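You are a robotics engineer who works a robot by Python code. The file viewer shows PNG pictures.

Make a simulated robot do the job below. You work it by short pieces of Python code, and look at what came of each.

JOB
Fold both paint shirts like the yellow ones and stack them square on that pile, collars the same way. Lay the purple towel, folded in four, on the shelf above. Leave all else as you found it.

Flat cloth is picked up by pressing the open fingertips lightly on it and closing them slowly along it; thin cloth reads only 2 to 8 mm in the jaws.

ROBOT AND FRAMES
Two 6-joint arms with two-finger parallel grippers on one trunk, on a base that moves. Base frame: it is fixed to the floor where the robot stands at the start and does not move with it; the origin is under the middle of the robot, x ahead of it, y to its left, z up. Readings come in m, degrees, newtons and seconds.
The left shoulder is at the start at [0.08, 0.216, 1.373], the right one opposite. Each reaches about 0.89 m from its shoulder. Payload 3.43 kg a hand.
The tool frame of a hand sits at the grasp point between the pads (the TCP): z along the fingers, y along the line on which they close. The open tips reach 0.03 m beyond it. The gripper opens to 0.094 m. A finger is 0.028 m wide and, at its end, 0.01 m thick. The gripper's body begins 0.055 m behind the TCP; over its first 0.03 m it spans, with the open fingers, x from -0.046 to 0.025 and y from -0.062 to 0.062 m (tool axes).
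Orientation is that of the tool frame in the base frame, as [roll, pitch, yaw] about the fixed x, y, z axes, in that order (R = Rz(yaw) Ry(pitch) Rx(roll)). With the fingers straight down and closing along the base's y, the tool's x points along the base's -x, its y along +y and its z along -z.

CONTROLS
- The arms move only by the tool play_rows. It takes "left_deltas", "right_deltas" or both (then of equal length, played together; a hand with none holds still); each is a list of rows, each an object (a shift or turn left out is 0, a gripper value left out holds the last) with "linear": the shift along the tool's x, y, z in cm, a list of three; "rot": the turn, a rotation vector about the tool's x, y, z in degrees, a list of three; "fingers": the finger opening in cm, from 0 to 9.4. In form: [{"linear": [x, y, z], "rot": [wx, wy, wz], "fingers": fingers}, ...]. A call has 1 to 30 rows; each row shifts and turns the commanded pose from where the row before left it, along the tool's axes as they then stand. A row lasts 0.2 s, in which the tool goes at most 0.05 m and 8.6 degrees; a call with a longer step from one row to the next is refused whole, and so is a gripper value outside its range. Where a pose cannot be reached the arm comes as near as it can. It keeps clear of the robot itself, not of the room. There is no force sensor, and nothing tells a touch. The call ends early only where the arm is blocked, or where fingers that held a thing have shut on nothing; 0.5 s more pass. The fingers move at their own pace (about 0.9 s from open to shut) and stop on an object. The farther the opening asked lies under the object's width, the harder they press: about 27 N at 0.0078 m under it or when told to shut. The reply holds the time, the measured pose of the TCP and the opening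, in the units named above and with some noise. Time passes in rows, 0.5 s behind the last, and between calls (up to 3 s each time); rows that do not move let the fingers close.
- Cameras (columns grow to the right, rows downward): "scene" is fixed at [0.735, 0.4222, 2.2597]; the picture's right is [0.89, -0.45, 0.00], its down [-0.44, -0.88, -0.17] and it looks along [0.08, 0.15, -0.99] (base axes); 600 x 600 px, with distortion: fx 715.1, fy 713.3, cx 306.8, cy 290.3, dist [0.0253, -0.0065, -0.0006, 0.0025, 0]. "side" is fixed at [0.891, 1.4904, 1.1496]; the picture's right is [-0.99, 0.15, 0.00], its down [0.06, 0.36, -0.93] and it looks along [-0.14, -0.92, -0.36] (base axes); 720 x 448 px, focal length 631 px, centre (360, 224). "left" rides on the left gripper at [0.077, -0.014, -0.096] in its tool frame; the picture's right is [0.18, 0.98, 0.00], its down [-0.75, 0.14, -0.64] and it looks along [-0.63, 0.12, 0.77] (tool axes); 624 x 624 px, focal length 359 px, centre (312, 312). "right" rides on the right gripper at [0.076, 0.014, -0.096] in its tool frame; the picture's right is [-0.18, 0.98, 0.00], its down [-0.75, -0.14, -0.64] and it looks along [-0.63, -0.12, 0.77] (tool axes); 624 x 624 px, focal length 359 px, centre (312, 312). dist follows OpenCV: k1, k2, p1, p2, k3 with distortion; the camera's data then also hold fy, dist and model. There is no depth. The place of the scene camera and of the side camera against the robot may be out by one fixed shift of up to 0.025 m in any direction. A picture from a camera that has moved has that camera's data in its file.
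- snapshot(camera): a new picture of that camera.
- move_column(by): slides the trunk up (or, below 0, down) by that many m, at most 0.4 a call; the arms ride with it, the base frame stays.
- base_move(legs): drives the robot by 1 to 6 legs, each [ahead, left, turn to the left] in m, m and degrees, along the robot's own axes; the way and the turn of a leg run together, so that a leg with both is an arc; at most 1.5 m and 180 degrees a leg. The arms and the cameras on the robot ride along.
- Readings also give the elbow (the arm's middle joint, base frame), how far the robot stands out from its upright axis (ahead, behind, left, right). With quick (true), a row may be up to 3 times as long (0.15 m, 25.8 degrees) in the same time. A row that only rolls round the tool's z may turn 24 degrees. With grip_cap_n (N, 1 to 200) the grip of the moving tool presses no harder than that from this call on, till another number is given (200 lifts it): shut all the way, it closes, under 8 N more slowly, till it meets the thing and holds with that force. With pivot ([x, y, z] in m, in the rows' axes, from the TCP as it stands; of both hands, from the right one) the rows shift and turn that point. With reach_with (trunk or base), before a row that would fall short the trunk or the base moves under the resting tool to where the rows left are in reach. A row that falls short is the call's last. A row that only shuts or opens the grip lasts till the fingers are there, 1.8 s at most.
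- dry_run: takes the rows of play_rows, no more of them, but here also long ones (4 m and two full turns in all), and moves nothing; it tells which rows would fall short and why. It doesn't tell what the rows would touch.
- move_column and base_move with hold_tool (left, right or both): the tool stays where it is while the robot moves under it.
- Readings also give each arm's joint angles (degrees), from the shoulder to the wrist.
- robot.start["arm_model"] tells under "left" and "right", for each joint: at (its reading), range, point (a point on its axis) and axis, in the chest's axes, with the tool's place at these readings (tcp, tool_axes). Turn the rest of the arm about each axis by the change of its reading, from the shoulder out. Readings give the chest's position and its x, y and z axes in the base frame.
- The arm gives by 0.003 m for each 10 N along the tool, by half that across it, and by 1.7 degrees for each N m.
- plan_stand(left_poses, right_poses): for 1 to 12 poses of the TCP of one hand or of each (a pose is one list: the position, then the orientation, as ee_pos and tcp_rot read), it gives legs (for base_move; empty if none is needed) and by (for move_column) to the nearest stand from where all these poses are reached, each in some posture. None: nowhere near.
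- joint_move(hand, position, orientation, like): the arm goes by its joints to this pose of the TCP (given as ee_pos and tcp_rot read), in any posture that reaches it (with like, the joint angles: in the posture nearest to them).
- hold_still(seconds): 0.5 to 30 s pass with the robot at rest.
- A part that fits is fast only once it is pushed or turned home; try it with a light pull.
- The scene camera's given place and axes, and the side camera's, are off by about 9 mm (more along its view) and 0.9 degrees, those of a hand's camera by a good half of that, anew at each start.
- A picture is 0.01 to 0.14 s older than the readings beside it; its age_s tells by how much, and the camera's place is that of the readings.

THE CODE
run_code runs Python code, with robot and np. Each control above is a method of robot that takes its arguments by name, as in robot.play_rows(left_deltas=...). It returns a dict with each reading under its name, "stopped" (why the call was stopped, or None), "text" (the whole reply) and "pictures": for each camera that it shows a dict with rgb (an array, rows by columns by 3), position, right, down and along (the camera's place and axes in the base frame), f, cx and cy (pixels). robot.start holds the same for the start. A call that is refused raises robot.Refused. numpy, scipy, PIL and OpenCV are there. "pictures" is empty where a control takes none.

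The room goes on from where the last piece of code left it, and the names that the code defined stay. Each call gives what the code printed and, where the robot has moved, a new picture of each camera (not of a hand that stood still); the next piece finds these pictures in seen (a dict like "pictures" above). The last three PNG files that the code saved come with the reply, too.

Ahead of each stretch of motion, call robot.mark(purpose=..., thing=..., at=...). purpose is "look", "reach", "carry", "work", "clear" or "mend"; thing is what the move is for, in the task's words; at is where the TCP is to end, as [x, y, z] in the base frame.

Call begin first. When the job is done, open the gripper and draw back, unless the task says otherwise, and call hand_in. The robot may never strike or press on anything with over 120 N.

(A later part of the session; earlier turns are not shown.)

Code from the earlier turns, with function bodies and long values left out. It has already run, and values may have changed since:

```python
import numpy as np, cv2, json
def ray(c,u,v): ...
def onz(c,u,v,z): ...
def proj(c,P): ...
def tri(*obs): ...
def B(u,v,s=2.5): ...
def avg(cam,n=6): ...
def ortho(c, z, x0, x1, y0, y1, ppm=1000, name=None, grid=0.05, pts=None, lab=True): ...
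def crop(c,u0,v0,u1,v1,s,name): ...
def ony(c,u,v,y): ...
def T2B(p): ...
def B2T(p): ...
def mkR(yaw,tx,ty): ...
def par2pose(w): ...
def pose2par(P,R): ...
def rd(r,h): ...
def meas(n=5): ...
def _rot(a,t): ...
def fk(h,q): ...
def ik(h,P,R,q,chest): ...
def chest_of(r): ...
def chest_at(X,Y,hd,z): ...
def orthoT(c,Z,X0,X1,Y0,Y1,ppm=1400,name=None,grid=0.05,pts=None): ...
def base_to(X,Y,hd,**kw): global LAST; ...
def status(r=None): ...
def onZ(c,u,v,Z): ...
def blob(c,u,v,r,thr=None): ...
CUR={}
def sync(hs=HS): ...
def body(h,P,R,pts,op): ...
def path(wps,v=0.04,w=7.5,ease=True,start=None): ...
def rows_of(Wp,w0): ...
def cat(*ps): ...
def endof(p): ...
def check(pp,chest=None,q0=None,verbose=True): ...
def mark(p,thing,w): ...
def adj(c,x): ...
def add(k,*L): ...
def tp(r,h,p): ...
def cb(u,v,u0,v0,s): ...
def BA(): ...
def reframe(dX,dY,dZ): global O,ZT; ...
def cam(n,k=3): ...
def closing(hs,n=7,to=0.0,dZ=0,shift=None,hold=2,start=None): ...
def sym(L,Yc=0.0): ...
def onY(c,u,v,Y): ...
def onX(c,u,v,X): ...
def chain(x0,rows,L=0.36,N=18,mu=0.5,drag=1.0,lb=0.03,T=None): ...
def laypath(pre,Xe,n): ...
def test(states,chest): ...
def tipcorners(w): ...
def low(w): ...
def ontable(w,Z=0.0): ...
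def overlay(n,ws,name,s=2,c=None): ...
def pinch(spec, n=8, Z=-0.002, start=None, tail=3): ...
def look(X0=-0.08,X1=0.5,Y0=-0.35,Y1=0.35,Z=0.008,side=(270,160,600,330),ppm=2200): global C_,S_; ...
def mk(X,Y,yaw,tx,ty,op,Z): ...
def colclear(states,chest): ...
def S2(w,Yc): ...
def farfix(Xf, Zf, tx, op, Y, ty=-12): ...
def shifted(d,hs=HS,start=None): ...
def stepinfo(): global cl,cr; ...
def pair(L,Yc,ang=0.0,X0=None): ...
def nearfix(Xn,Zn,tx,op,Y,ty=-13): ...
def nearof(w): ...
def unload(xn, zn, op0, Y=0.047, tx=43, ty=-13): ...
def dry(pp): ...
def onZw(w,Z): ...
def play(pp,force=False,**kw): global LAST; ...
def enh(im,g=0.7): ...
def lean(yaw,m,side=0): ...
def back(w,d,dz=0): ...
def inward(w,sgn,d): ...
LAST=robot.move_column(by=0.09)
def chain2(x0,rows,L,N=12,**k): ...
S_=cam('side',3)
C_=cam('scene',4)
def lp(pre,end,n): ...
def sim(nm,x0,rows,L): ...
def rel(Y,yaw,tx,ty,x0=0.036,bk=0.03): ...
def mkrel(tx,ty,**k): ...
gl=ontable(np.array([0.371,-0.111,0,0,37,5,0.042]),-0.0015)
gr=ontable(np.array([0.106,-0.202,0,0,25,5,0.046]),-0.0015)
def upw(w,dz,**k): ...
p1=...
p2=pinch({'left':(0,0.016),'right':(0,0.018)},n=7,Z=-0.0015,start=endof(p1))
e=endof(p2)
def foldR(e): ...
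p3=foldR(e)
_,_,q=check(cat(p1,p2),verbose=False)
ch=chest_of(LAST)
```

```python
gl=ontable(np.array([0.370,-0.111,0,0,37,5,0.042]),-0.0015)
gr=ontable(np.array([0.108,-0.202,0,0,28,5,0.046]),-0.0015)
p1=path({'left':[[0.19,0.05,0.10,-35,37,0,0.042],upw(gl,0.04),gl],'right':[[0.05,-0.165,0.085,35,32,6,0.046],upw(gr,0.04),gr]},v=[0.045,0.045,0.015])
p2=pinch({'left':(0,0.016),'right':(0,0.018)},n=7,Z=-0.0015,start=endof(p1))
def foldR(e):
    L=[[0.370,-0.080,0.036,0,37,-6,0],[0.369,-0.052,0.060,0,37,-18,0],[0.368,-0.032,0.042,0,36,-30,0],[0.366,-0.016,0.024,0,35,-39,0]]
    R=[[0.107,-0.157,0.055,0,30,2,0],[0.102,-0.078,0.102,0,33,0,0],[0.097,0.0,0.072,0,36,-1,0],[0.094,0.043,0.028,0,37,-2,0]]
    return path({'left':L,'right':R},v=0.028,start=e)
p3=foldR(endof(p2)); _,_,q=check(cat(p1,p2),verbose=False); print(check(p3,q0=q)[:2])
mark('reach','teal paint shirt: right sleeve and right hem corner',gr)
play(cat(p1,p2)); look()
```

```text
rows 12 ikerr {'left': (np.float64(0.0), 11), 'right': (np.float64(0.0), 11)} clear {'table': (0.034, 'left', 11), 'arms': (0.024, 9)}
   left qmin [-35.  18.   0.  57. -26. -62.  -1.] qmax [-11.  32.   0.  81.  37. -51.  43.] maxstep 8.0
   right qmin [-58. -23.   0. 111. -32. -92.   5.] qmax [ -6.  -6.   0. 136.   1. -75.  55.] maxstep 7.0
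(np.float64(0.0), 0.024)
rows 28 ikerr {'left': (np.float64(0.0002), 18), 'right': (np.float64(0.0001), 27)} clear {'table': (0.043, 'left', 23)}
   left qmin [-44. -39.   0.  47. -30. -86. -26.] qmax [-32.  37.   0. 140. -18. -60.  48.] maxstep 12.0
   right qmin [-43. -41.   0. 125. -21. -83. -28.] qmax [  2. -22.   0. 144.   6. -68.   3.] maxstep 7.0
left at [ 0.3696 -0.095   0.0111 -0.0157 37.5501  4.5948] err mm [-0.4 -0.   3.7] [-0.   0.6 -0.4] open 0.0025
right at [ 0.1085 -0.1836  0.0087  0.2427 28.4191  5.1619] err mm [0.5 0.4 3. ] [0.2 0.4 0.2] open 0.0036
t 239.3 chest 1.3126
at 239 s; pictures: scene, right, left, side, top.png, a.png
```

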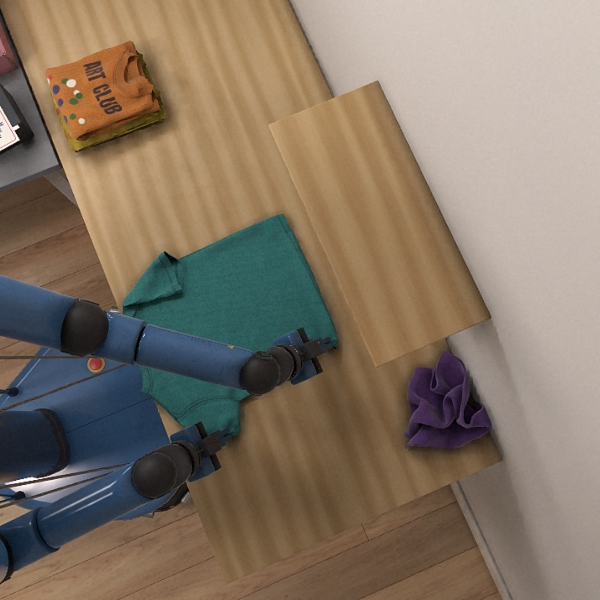

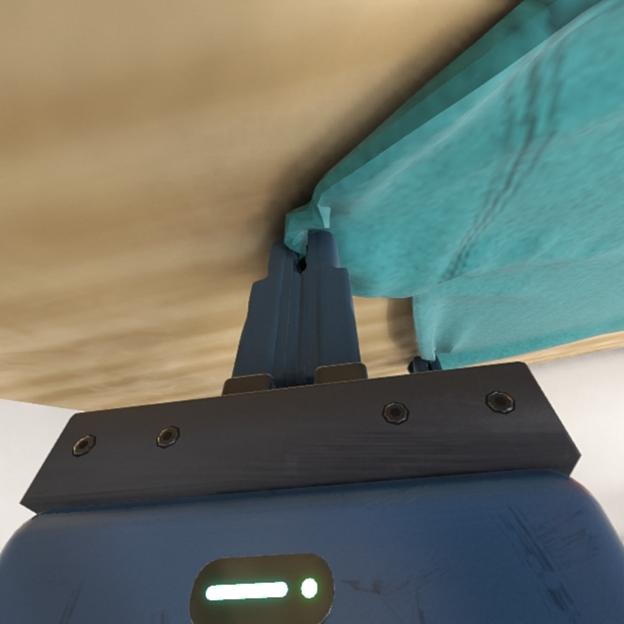

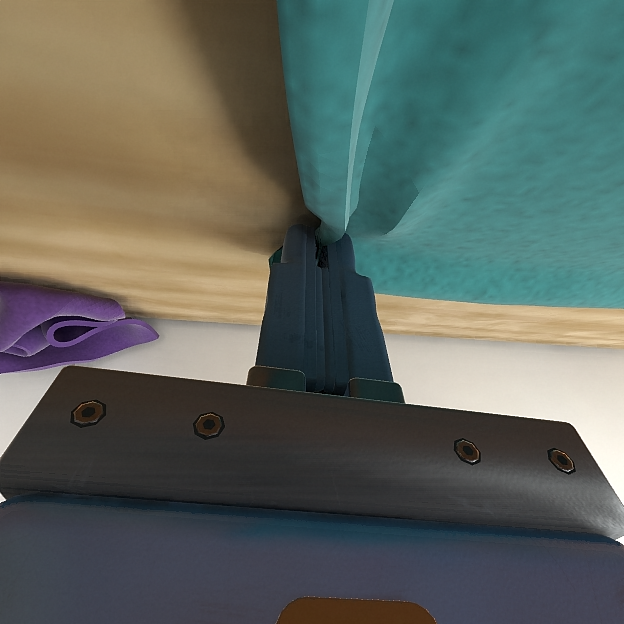

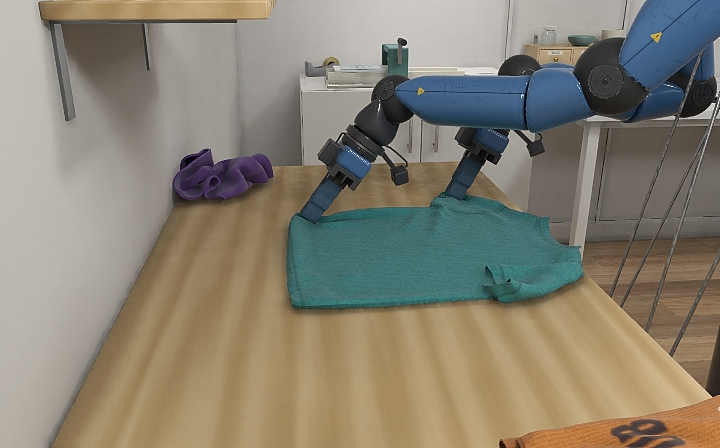

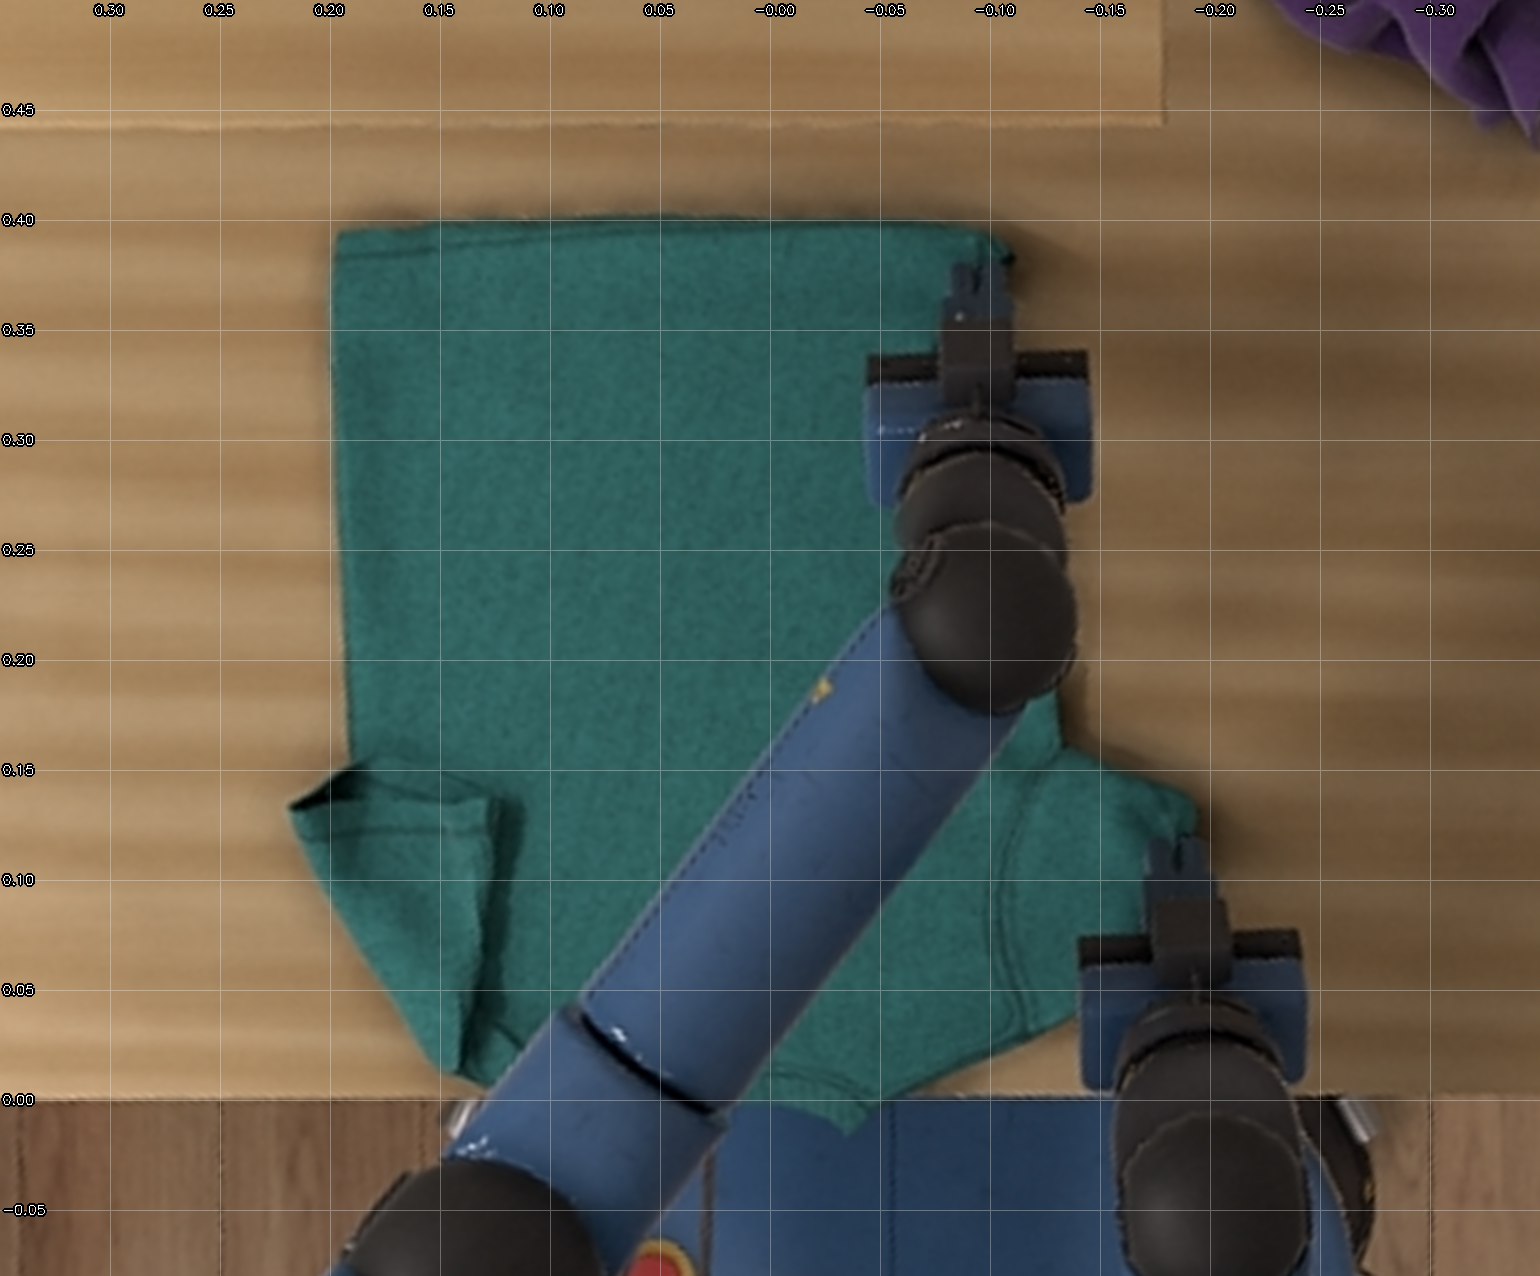

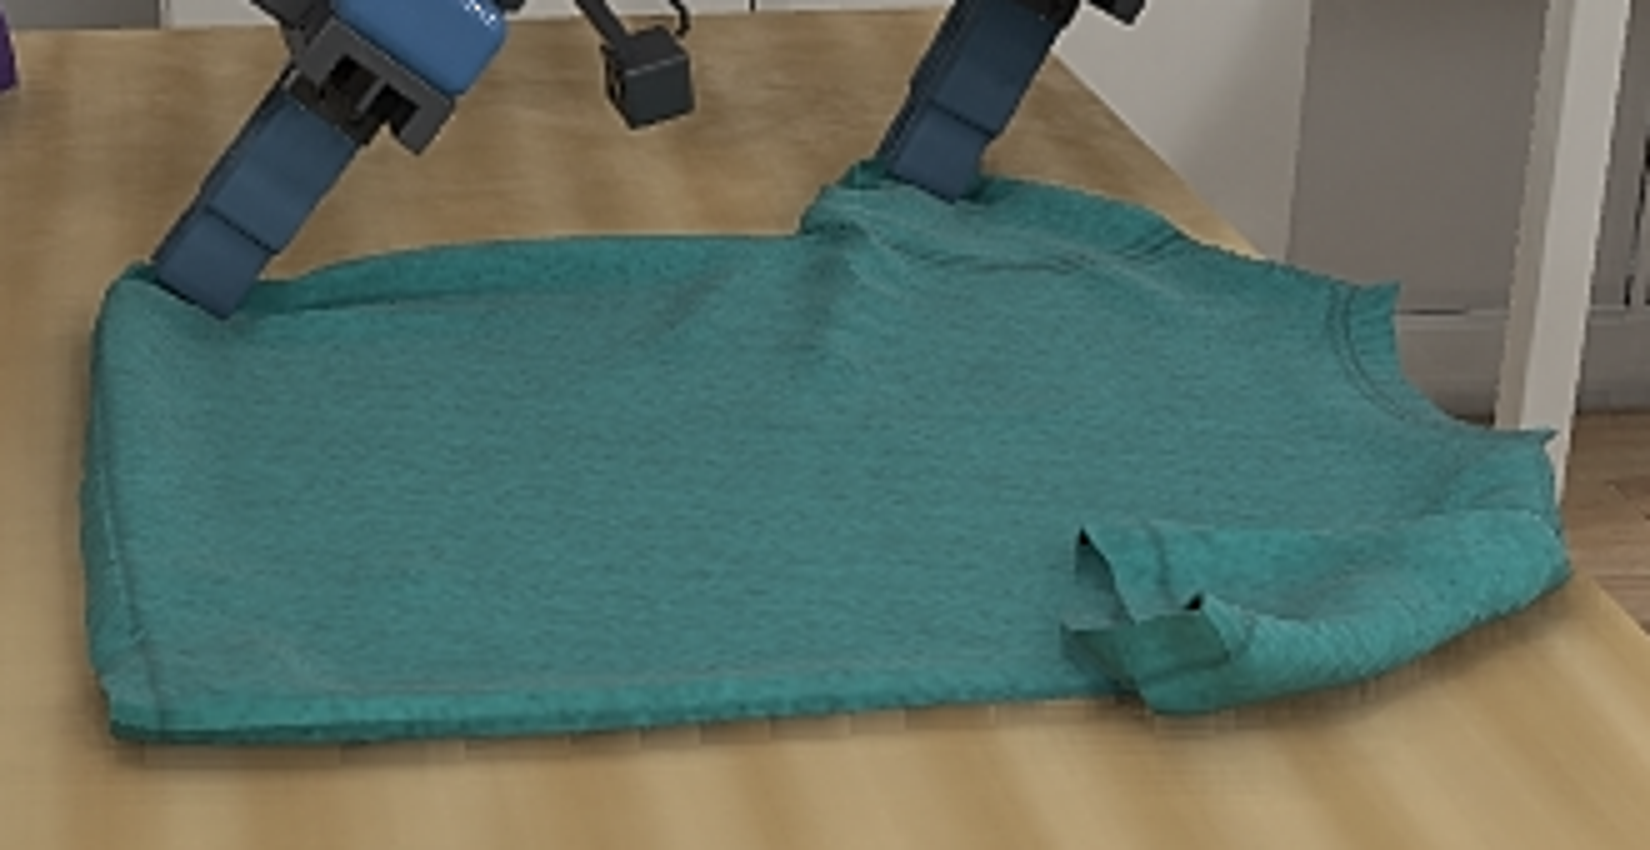

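```python
p3=foldR(CUR)
mark('work','teal paint shirt: fold the right side in',endof(p3)['right'])
play(p3); look()
```

```text
rows 12 ikerr {'left': (np.float64(0.0), 11), 'right': (np.float64(0.0), 11)} clear {'table': (0.034, 'left', 11), 'arms': (0.024, 9)}
   left qmin [-35.  18.   0.  56. -26. -61.  -2.] qmax [-11.  32.   0.  81.  37. -51.  43.] maxstep 8.0
   right qmin [-58. -23.   0. 111. -32. -92.   5.] qmax [ -6.  -6.   0. 136.   1. -75.  55.] maxstep 7.0
left at [  0.3662  -0.0144   0.0243   0.4014  35.3827 -39.0636] err mm [0.2 1.6 0.3] [ 0.4  0.4 -0.1] open 0.0025
right at [ 0.0949  0.0449  0.0282  0.0473 37.0088 -1.769 ] err mm [0.9 1.9 0.2] [0.  0.  0.2] open 0.0036
t 242.1 chest 1.3125
at 246 s; pictures: scene, right, left, side, top.png, a.png
```

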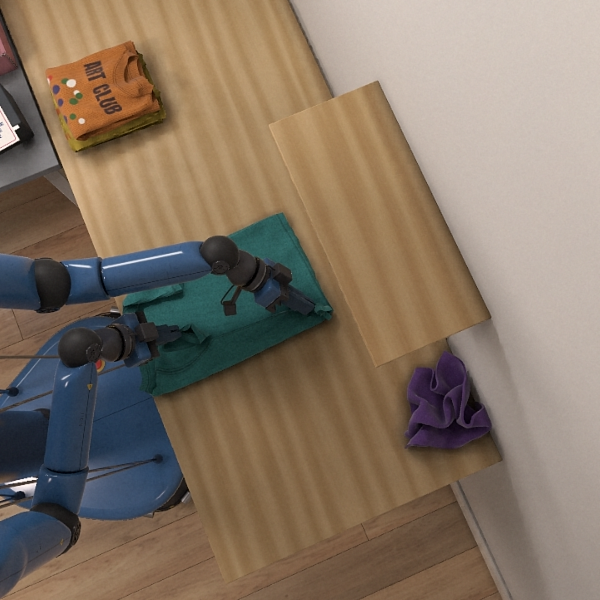

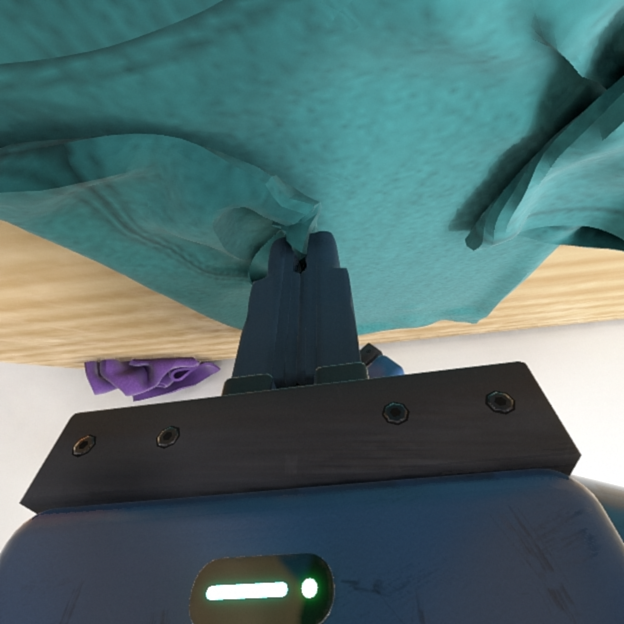

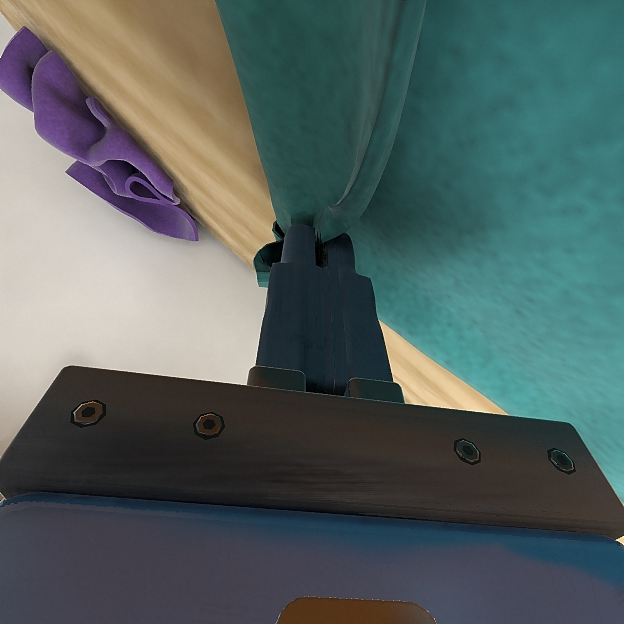

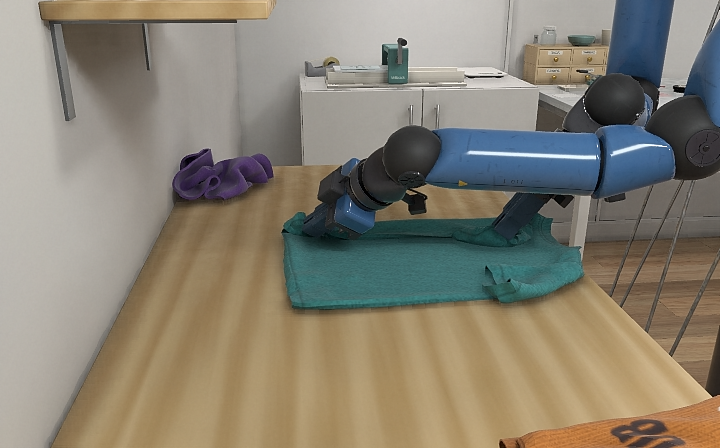

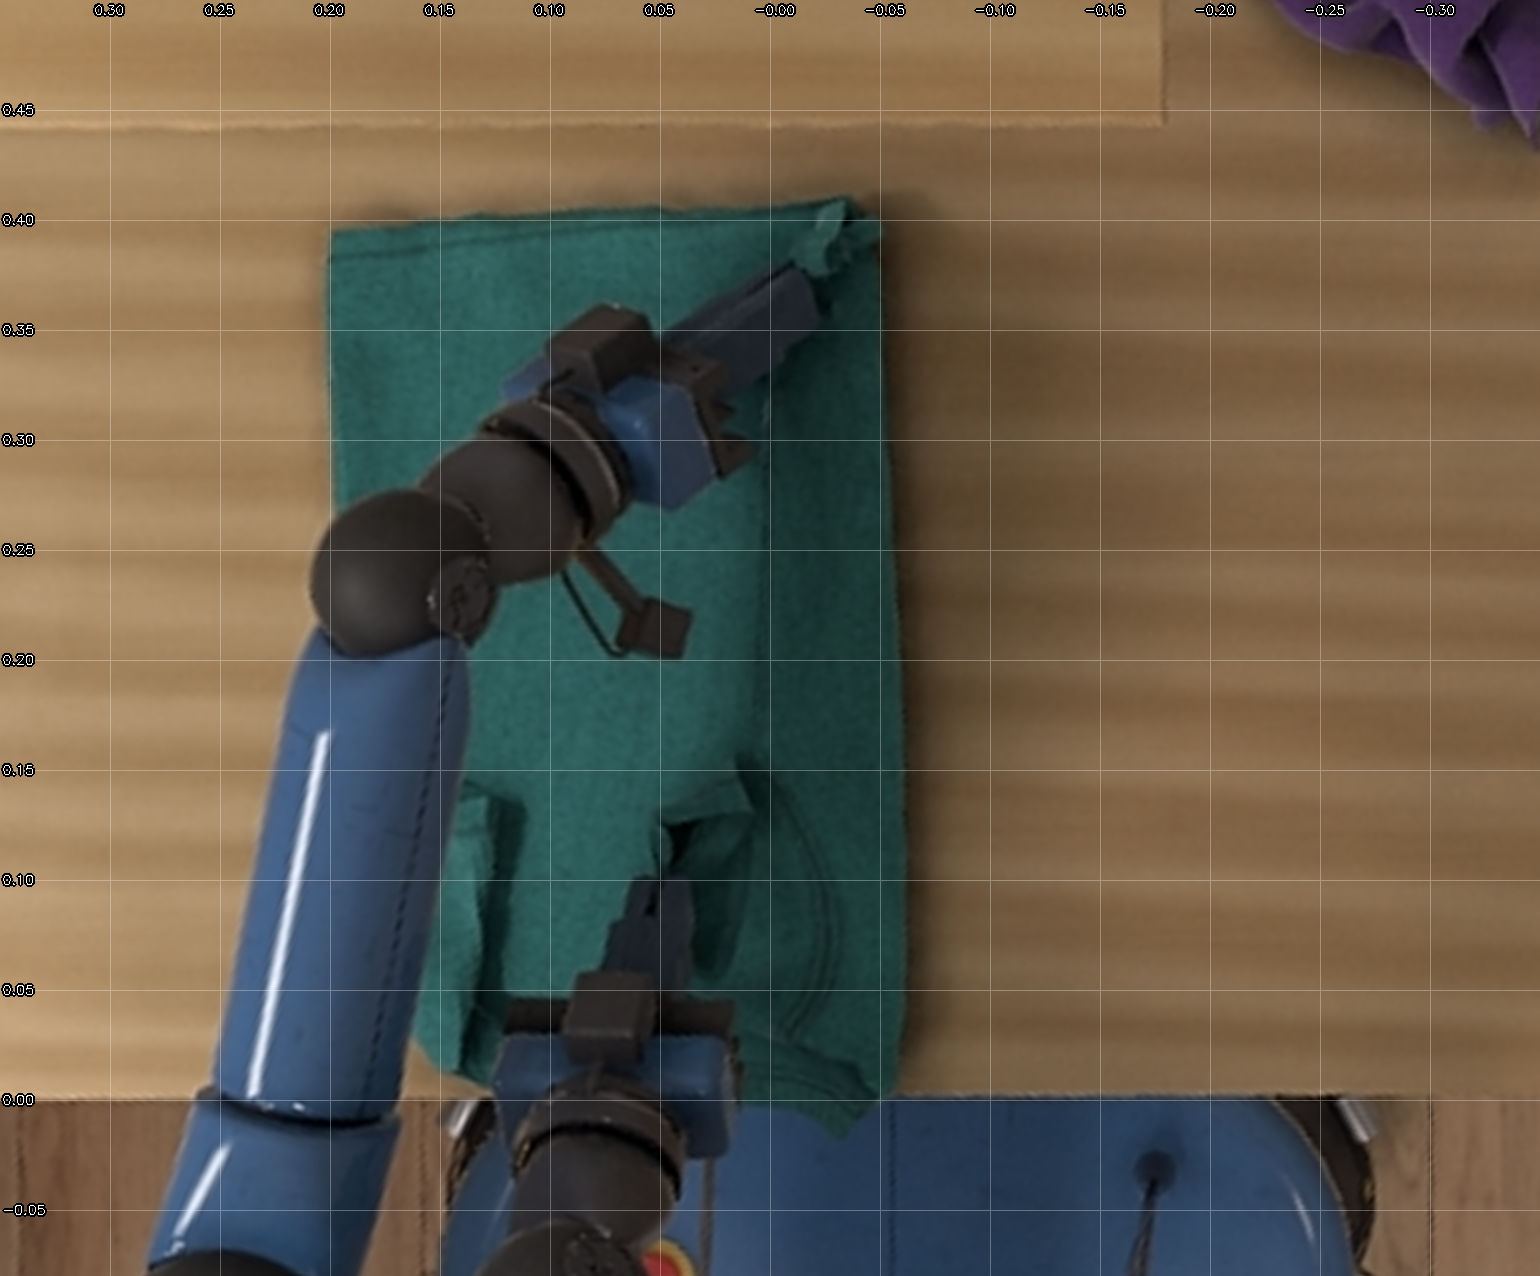

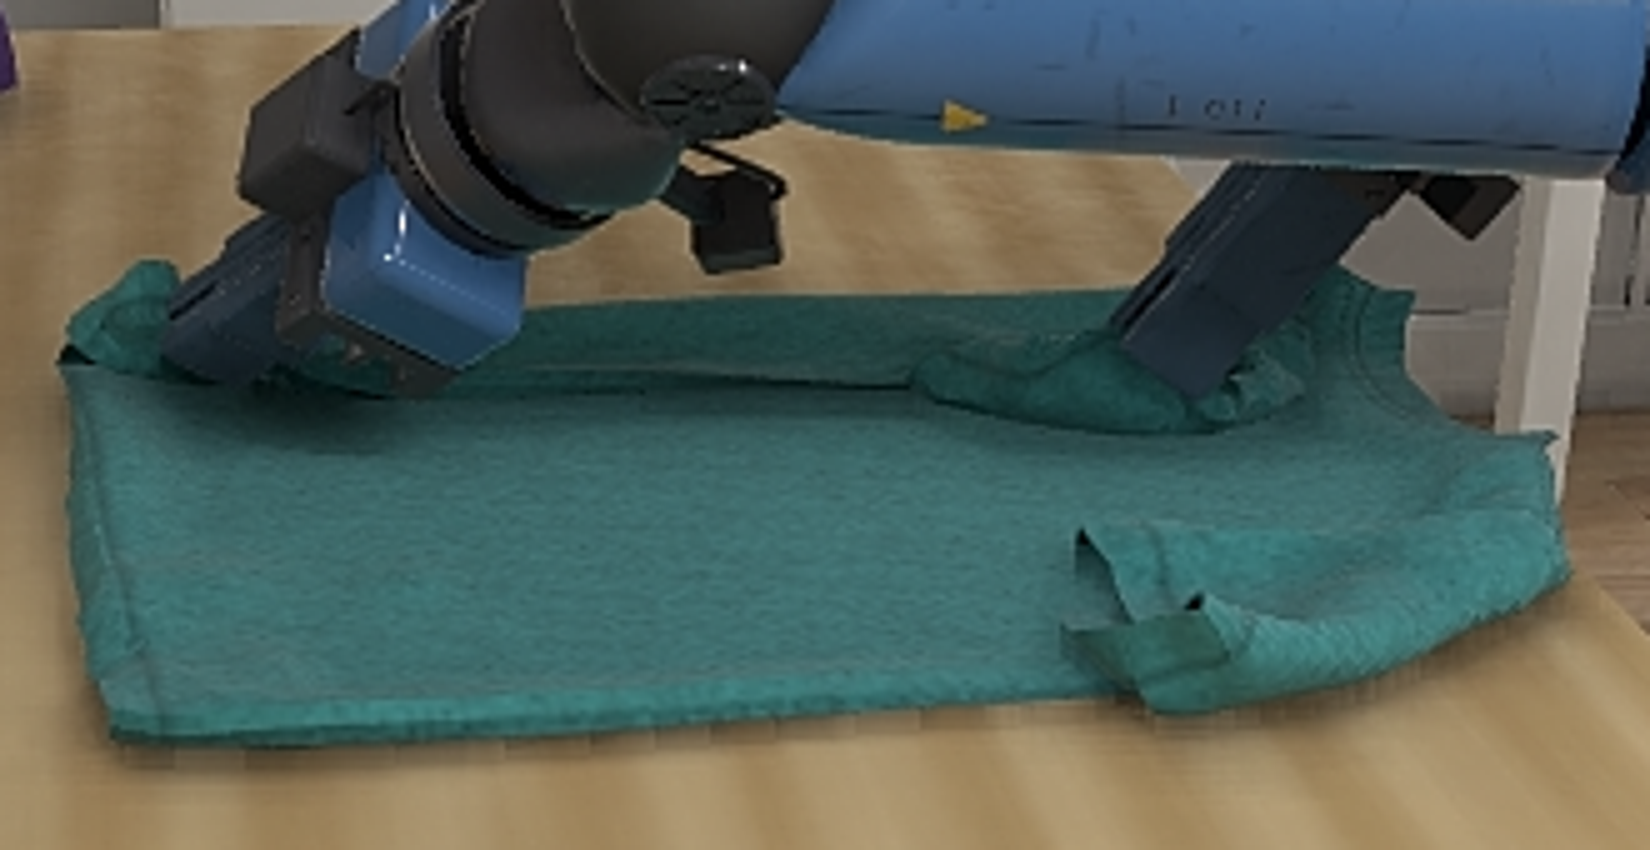

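```python
p1=path({'left':[[0.366,-0.015,0.021,0,35,-39,0]],'right':[[0.094,0.033,0.018,0,37,-3,0]]},v=0.008)
p2=path({'left':[[0.366,-0.008,0.027,0,35,-39,0.018],[0.364,0.025,0.036,0,35,-36,0.022]],'right':[[0.094,0.040,0.020,0,37,-3,0.022],[0.094,0.072,0.030,0,37,-2,0.024]]},v=[0.004,0.012],start=endof(p1))
hl=[0.125,0.215,0.075,0,28,-5,0.046]; hr=[0.368,0.185,0.07,0,37,-5,0.042]
p3=path({'left':[[0.33,0.14,0.075,0,33,-25,0.03],[0.22,0.24,0.10,0,30,-15,0.04],[0.14,0.235,0.09,0,28,-8,0.046],hl],'right':[[0.11,0.06,0.07,0,37,2,0.03],[0.22,0.02,0.09,0,37,5,0.035],[0.34,0.10,0.085,0,37,0,0.04],hr]},v=0.045,start=endof(p2))
pp=cat(p1,p2,p3); check(pp)
gl=ontable(np.array([0.125,0.208,0,0,28,-5,0.046]),-0.0015); gr=ontable(np.array([0.368,0.194,0,0,37,-5,0.042]),-0.0015)
print(test([{'left':gl,'right':gr}],ch)[:2])
for nty in (2,-5,-12):
  for fty in (39,45):
    print(nty,fty,test([{'right':[0.362,0.085,0.024,0,35,fty,0],'left':[0.112,-0.005,0.03,0,37,nty,0]},{'right':[0.362,0.045,0.036,0,35,fty,0.02],'left':[0.112,-0.035,0.04,0,37,nty,0.02]}],ch)[:2])
```

```text
rows 23 ikerr {'left': (np.float64(0.0001), 7), 'right': (np.float64(0.0002), 8)} clear {'table': (0.031, 'left', 2), 'arms': (0.02, 9)}
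   left qmin [-11. -18.   0.  73.   7. -94.  -8.] qmax [ 15.  17.   0. 134.  37. -51.  -0.] maxstep 7.0
   right qmin [-61.  -7.   0.  38. -33. -89.  33.] qmax [-35.  48.   0. 117. -17. -64.  57.] maxstep 18.0
(np.float64(0.0152), 0.044)
2 39 (np.float64(0.0001), 0.012)
2 45 (np.float64(0.0001), 0.016)
-5 39 (np.float64(0.0), 0.02)
-5 45 (np.float64(0.0001), 0.025)
-12 39 (np.float64(0.0), 0.031)
-12 45 (np.float64(0.0001), 0.025)
at 246 s; pictures: none, as the robot has not moved
```

```python
for z in (1.3125,1.29,1.275,1.26):
  for tx,ty in ((37,-5),(40,-3),(41,0)):
    gr=ontable(np.array([0.366,0.194,0,0,tx,ty,0.042]),-0.0015)
    e_,c_,q=test([{'left':gl,'right':gr}],chest_at(-0.29,0.004,-0.35,z)); print(z,tx,ty,e_,c_,q['right'].round(0))
```

```text
1.3125 37 -5 0.0113 0.044 [-44.  48.   0.  27. -34. -54.  59.]
1.3125 40 -3 0.0059 0.037 [-45.  59.   0.   2. -45. -41.  74.]
1.3125 41 0 0.0001 0.033 [-44.  50.   0.  21. -39. -46.  66.]
1.29 37 -5 0.0022 0.044 [-45.  58.   0.  10. -38. -50.  65.]
1.29 40 -3 0.0 0.037 [-45.  49.   0.  27. -37. -53.  61.]
1.29 41 0 0.0001 0.033 [-44.  45.   0.  35. -35. -53.  59.]
1.275 37 -5 0.0 0.044 [-45.  51.   0.  26. -34. -58.  58.]
1.275 40 -3 0.0001 0.037 [-45.  47.   0.  35. -35. -58.  57.]
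1.275 41 0 0.0 0.033 [-44.  43.   0.  40. -33. -56.  56.]
1.26 37 -5 0.0001 0.044 [-45.  49.   0.  34. -33. -62.  55.]
1.26 40 -3 0.0 0.037 [-45.  45.   0.  40. -34. -61.  55.]
1.26 41 0 0.0002 0.033 [-44.  42.   0.  45. -32. -59.  53.]
at 246 s; pictures: none, as the robot has not moved
```

```python
for by,hd in ((0.035,0),(0.035,3),(0.045,3),(0.03,6)):
    c2=chest_at(-0.29,by,hd,1.3125)
    gr=ontable(np.array([0.366,0.194,0,0,38,-4,0.042]),-0.0015)
    e_,c_,q=test([{'left':gl,'right':gr}],c2); print(by,hd,e_,c_,q['right'].round(0))
    for nty,fty in ((-5,40),(-10,42)):
        print('   ',nty,fty,test([{'right':[0.362,0.085,0.024,0,35,fty,0],'left':[0.112,-0.005,0.03,0,37,nty,0]},{'right':[0.362,0.045,0.036,0,35,fty,0.02],'left':[0.112,-0.035,0.04,0,37,nty,0.02]}],c2)[:2])
```

```text
0.035 0 0.0001 0.042 [-42.  45.   0.  33. -34. -55.  57.]
    -5 40 (np.float64(0.0001), 0.009)
    -10 42 (np.float64(0.0001), 0.018)
0.035 3 0.0002 0.042 [-40.  40.   0.  41. -33. -58.  55.]
    -5 40 (np.float64(0.0001), 0.006)
    -10 42 (np.float64(0.0001), 0.016)
0.045 3 0.0001 0.042 [-39.  38.   0.  44. -32. -59.  53.]
    -5 40 (np.float64(0.0002), 0.003)
    -10 42 (np.float64(0.0001), 0.012)
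0.03 6 0.0 0.042 [-37.  38.   0.  45. -33. -60.  54.]
    -5 40 (np.float64(0.0002), 0.006)
    -10 42 (np.float64(0.0001), 0.016)
at 246 s; pictures: none, as the robot has not moved
```

```python
hl=[0.125,0.180,0.075,0,28,-5,0.046]; hr=[0.355,0.135,0.065,0,38,-2,0.042]
p3=path({'left':[[0.33,0.13,0.075,0,33,-25,0.03],[0.22,0.215,0.10,0,30,-15,0.04],[0.14,0.205,0.09,0,28,-8,0.046],hl],'right':[[0.11,0.055,0.07,0,37,4,0.03],[0.21,0.02,0.09,0,37,5,0.035],[0.32,0.075,0.08,0,38,1,0.04],hr]},v=0.045,start=endof(p2))
mark('clear','teal paint shirt: let the right flap go',endof(p2)['right'])
play(cat(p1,p2))
mark('reach','teal paint shirt: left sleeve and left hem corner',hl)
play(p3)
base_to(-0.29,0.035,0.5); sync(); status(); look()
```

```text
rows 10 ikerr {'left': (np.float64(0.0001), 7), 'right': (np.float64(0.0002), 8)} clear {'table': (0.031, 'left', 2), 'arms': (0.02, 9)}
   left qmin [-11.  16.   0.  73.  34. -57.  -2.] qmax [ -8.  17.   0.  80.  37. -51.  -1.] maxstep 2.0
   right qmin [-61.  -7.   0. 108. -33. -87.  55.] qmax [-58.  -2.   0. 111. -32. -85.  57.] maxstep 1.0
Traceback (most recent call last):
  File "code86", line 4, in <module>
    play(cat(p1,p2))
    ~~~~^^^^^^^^^^^^
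  File "code52", line 10, in play
    if 'every row is in reach' not in d['text']: raise RuntimeError('dry run: '+d['text'])
                                                 ^^^^^^^^^^^^^^^^^^^^^^^^^^^^^^^^^^^^^^^^^
RuntimeError: dry run: right hand would fall short: row 9, 10 (row 9: the arm would meet the robot's body; short by 0.006 m and 0.0 degrees; no clear posture reaches the last pose from here; it does with the base 0.0 m ahead and 0.1 to the left; it does with the tool turned by [9.0, 10.0, 6.0] degrees about the base axes; with reach_with the robot looks for a place from which the rows are in reach)
at 246 s; pictures: scene, side
```

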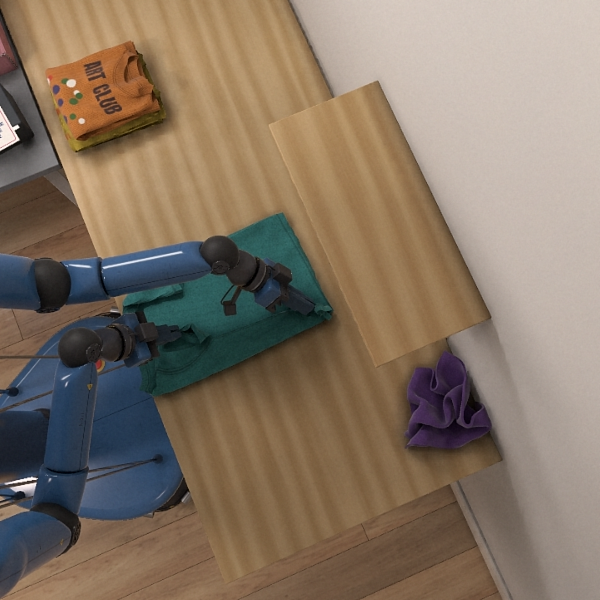

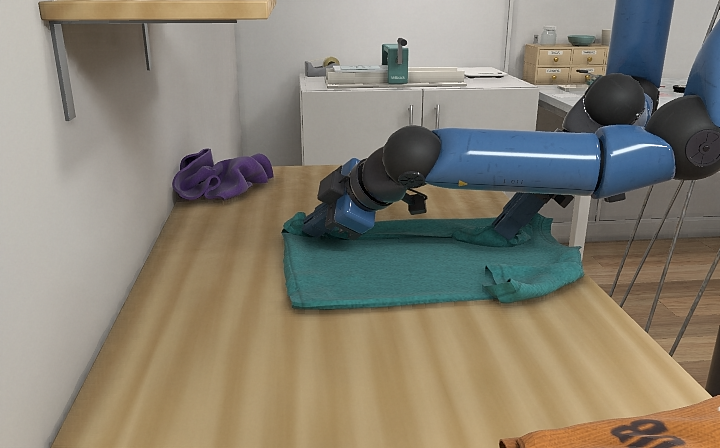

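```python
p2=path({'left':[[0.366,-0.008,0.027,0,35,-39,0.018],[0.364,0.025,0.036,0,35,-36,0.022]],'right':[[0.094,0.040,0.020,0,36,-2,0.022],[0.096,0.070,0.030,0,34,5,0.024]]},v=[0.004,0.012],start=endof(p1))
p3=path({'left':[[0.33,0.13,0.075,0,33,-25,0.03],[0.22,0.215,0.10,0,30,-15,0.04],[0.14,0.205,0.09,0,28,-8,0.046],hl],'right':[[0.12,0.06,0.07,0,35,8,0.03],[0.21,0.03,0.09,0,37,7,0.035],[0.32,0.075,0.08,0,38,1,0.04],hr]},v=0.045,start=endof(p2))
print(dry(cat(p1,p2,p3))['text'][:200])
mark('clear','teal paint shirt: let the right flap go',endof(p2)['right'])
play(cat(p1,p2))
mark('reach','teal paint shirt: left sleeve and left hem corner',hl)
play(p3)
base_to(-0.29,0.035,0.5); sync(); status(); look()
```

```text
every row is in reach
rows 10 ikerr {'left': (np.float64(0.0001), 7), 'right': (np.float64(0.0002), 7)} clear {'table': (0.031, 'left', 2), 'arms': (0.027, 9)}
   left qmin [-11.  16.   0.  73.  34. -57.  -2.] qmax [ -8.  17.   0.  80.  37. -51.  -1.] maxstep 2.0
   right qmin [-58.  -7.   0. 111. -32. -86.  54.] qmax [-56.  -5.   0. 112. -25. -83.  55.] maxstep 2.0
left at [  0.3631   0.0264   0.036    0.1964  34.9356 -36.0019] err mm [-0.9  1.4 -0. ] [ 0.2 -0.1 -0. ] open 0.021
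right at [ 0.0968  0.0709  0.0302 -0.0474 33.8527  4.906 ] err mm [0.8 0.9 0.2] [-0.  -0.1 -0.1] open 0.0214
t 248.1 chest 1.3125
rows 12 ikerr {'left': (np.float64(0.0), 11), 'right': (np.float64(0.0001), 0)} clear {'arms': (0.034, 0)}
   left qmin [ -6. -18.   0.  83.   3. -93.  -5.] qmax [ 10.  15.   0. 134.  32. -61.   5.] maxstep 7.0
   right qmin [-56.  -5.   0.  62. -27. -84.  34.] qmax [-36.  34.   0. 118. -16. -69.  53.] maxstep 13.0
left at [ 0.1245  0.1813  0.0748 -0.0473 28.032  -4.802 ] err mm [-0.5  1.3 -0.2] [-0.   0.   0.2] open 0.0462
right at [ 0.3557  0.1361  0.0662  0.2915 37.9208 -1.9313] err mm [0.7 1.1 1.2] [ 0.3 -0.1  0.1] open 0.0416
t 251.0 chest 1.3125
left [ 0.121   0.2208  0.0747  0.9077 28.0138 -4.5226] open 0.0462 q [-3.7, -17.9, 0.0, 133.8, 2.8, -87.7, 4.5]
right [ 0.3534  0.1792  0.0656  1.2915 37.9488 -1.2692] open 0.0416 q [-40.4, 34.5, 0.0, 61.6, -26.8, -68.6, 43.6]
t 252.4 base T [-0.2922  0.0307] 0.75 chest z 1.3125 stopped None
at 252 s; pictures: scene, right, left, side, top.png, a.png
```

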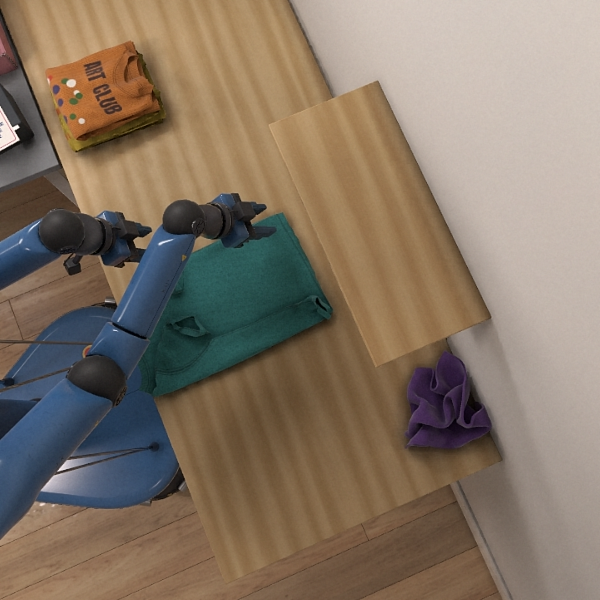

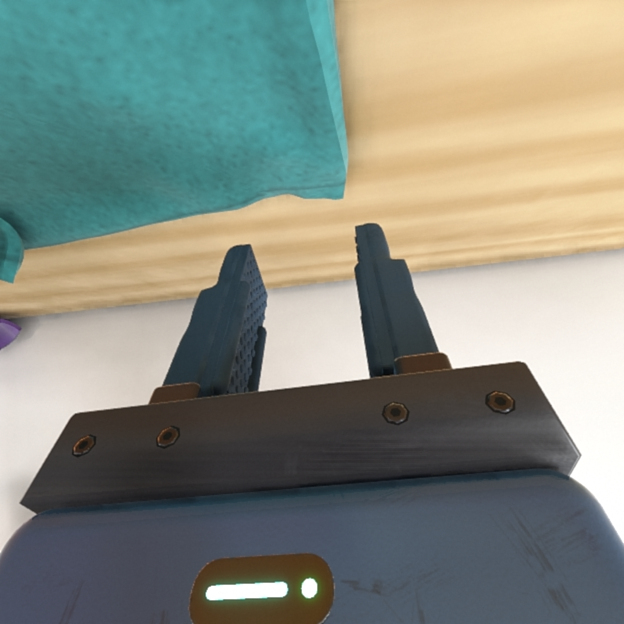

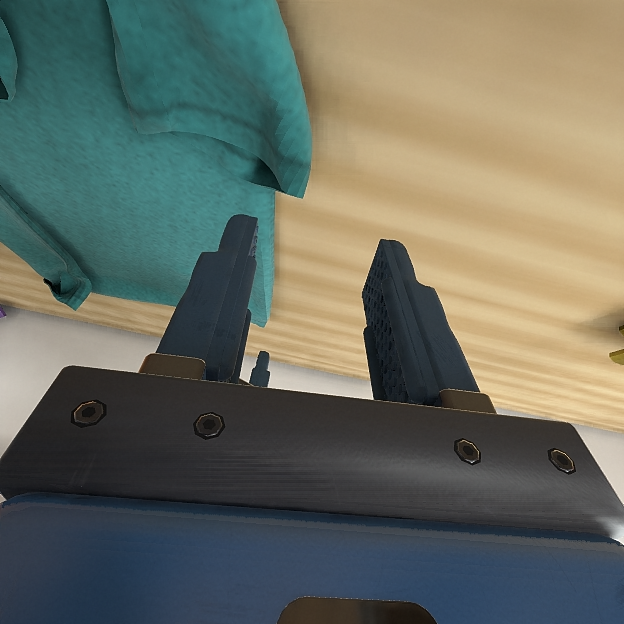

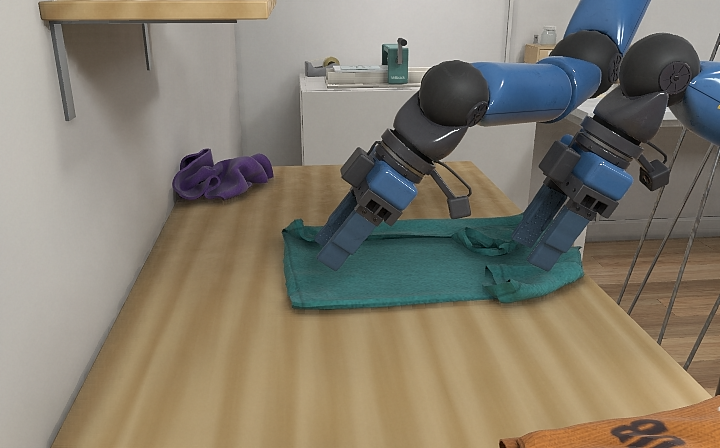

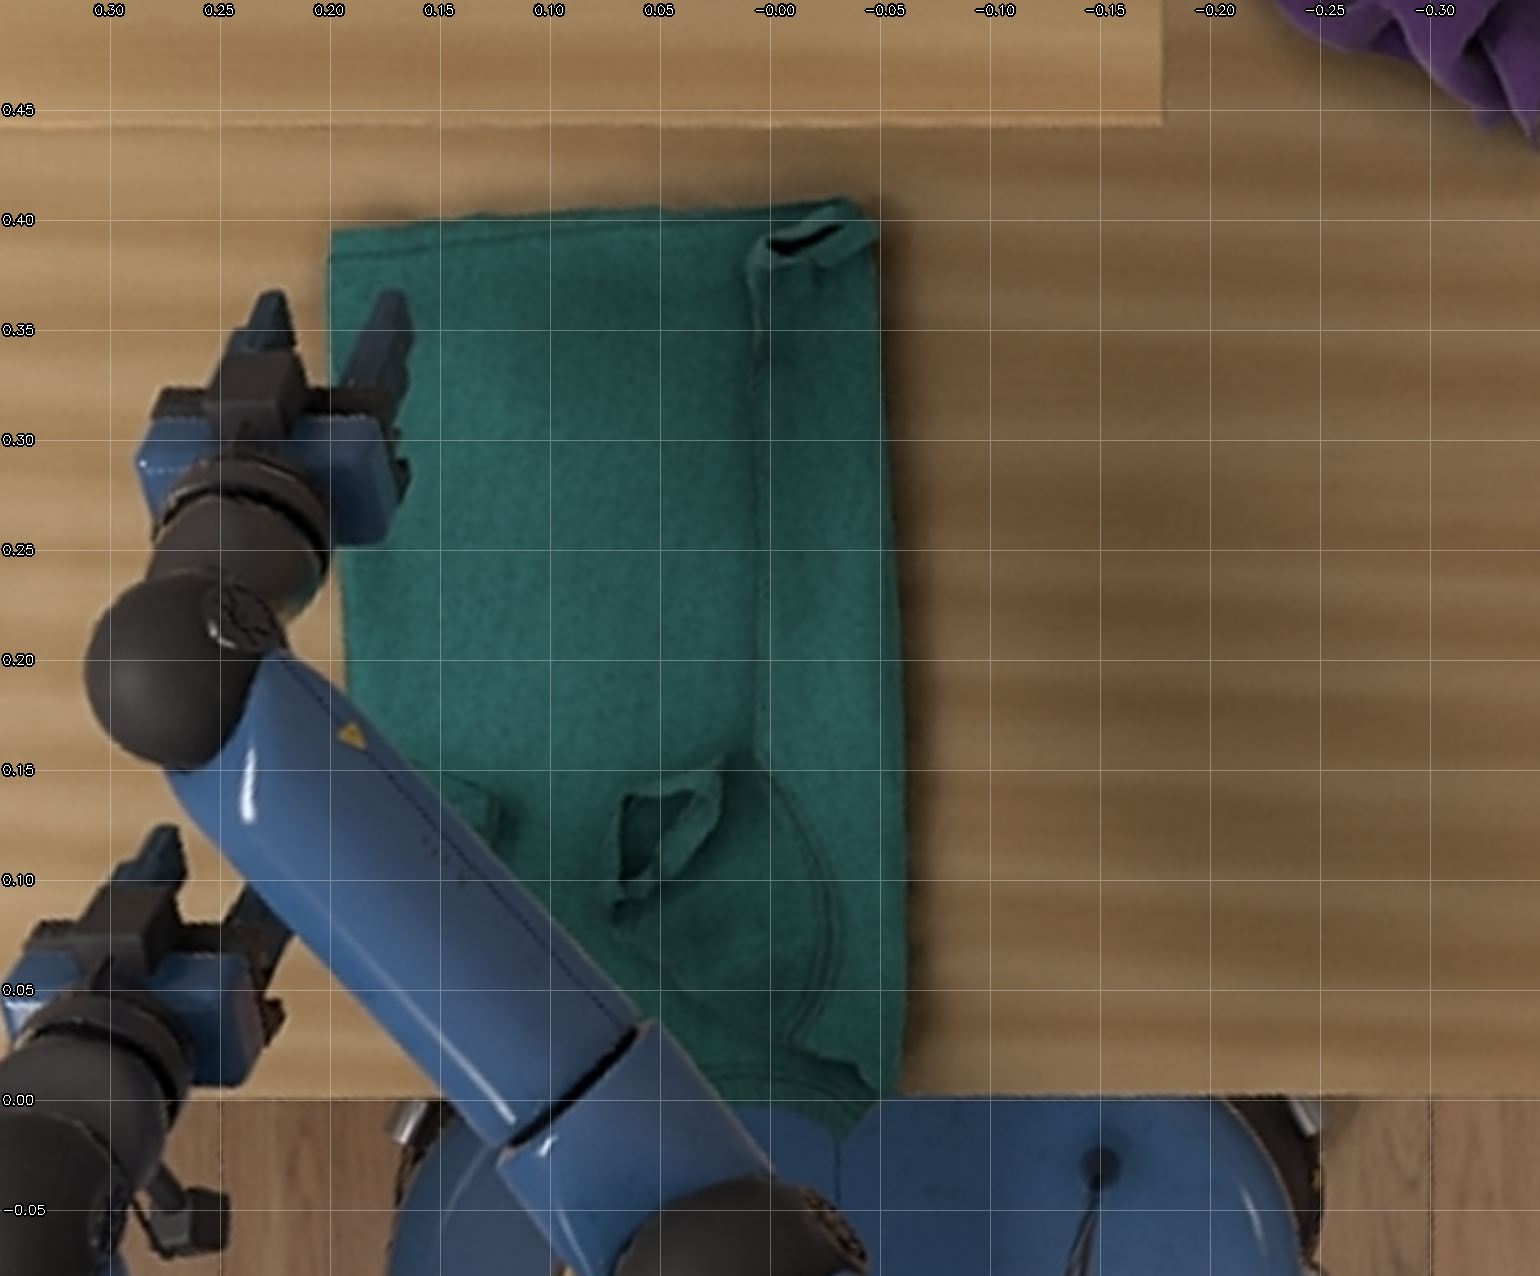

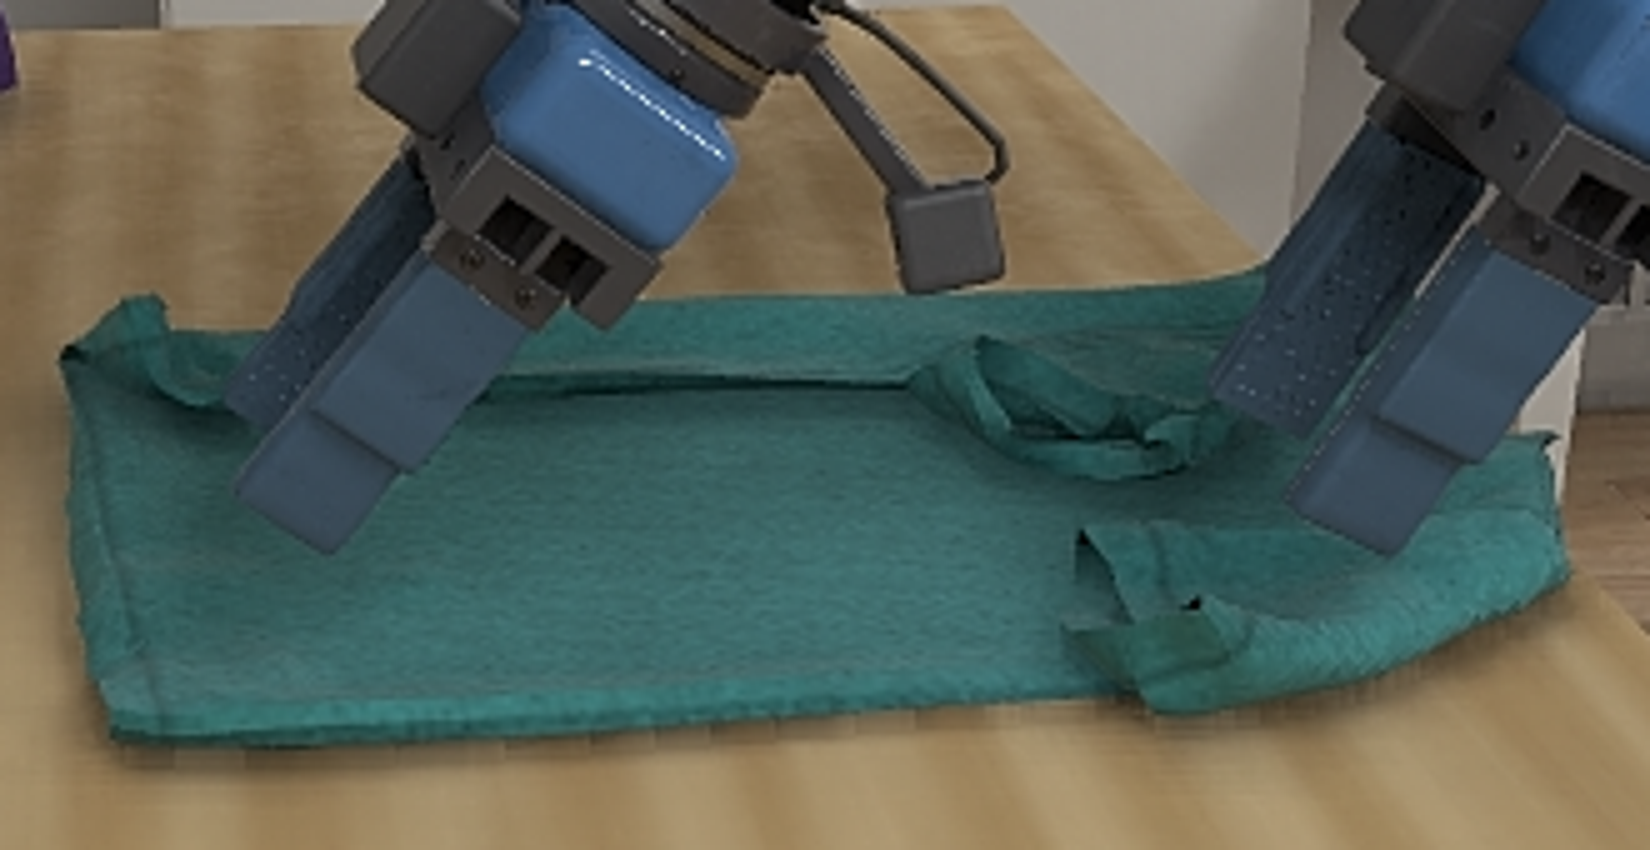

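```python
gl=ontable(np.array([0.121,0.205,0,0,28,-5,0.044]),-0.001); gr=ontable(np.array([0.368,0.195,0,0,38,-4,0.042]),-0.001)
cl=cam('left',2); cr=cam('right',2)
overlay('left',[gl],'l.png',c=cl); overlay('right',[gr],'r.png',c=cr)
sdc=S_
for z in (0.0,0.01,0.02,0.03): print(z,onZ(cl,304,197,z).round(3),onZ(cr,344,198,z).round(3))
```

```text
0.0 [0.176 0.21  0.   ] [0.423 0.198 0.   ]
0.01 [0.164 0.21  0.01 ] [0.405 0.198 0.01 ]
0.02 [0.152 0.21  0.02 ] [0.386 0.198 0.02 ]
0.03 [0.14  0.211 0.03 ] [0.368 0.198 0.03 ]
at 252 s; pictures: l.png, r.png
```

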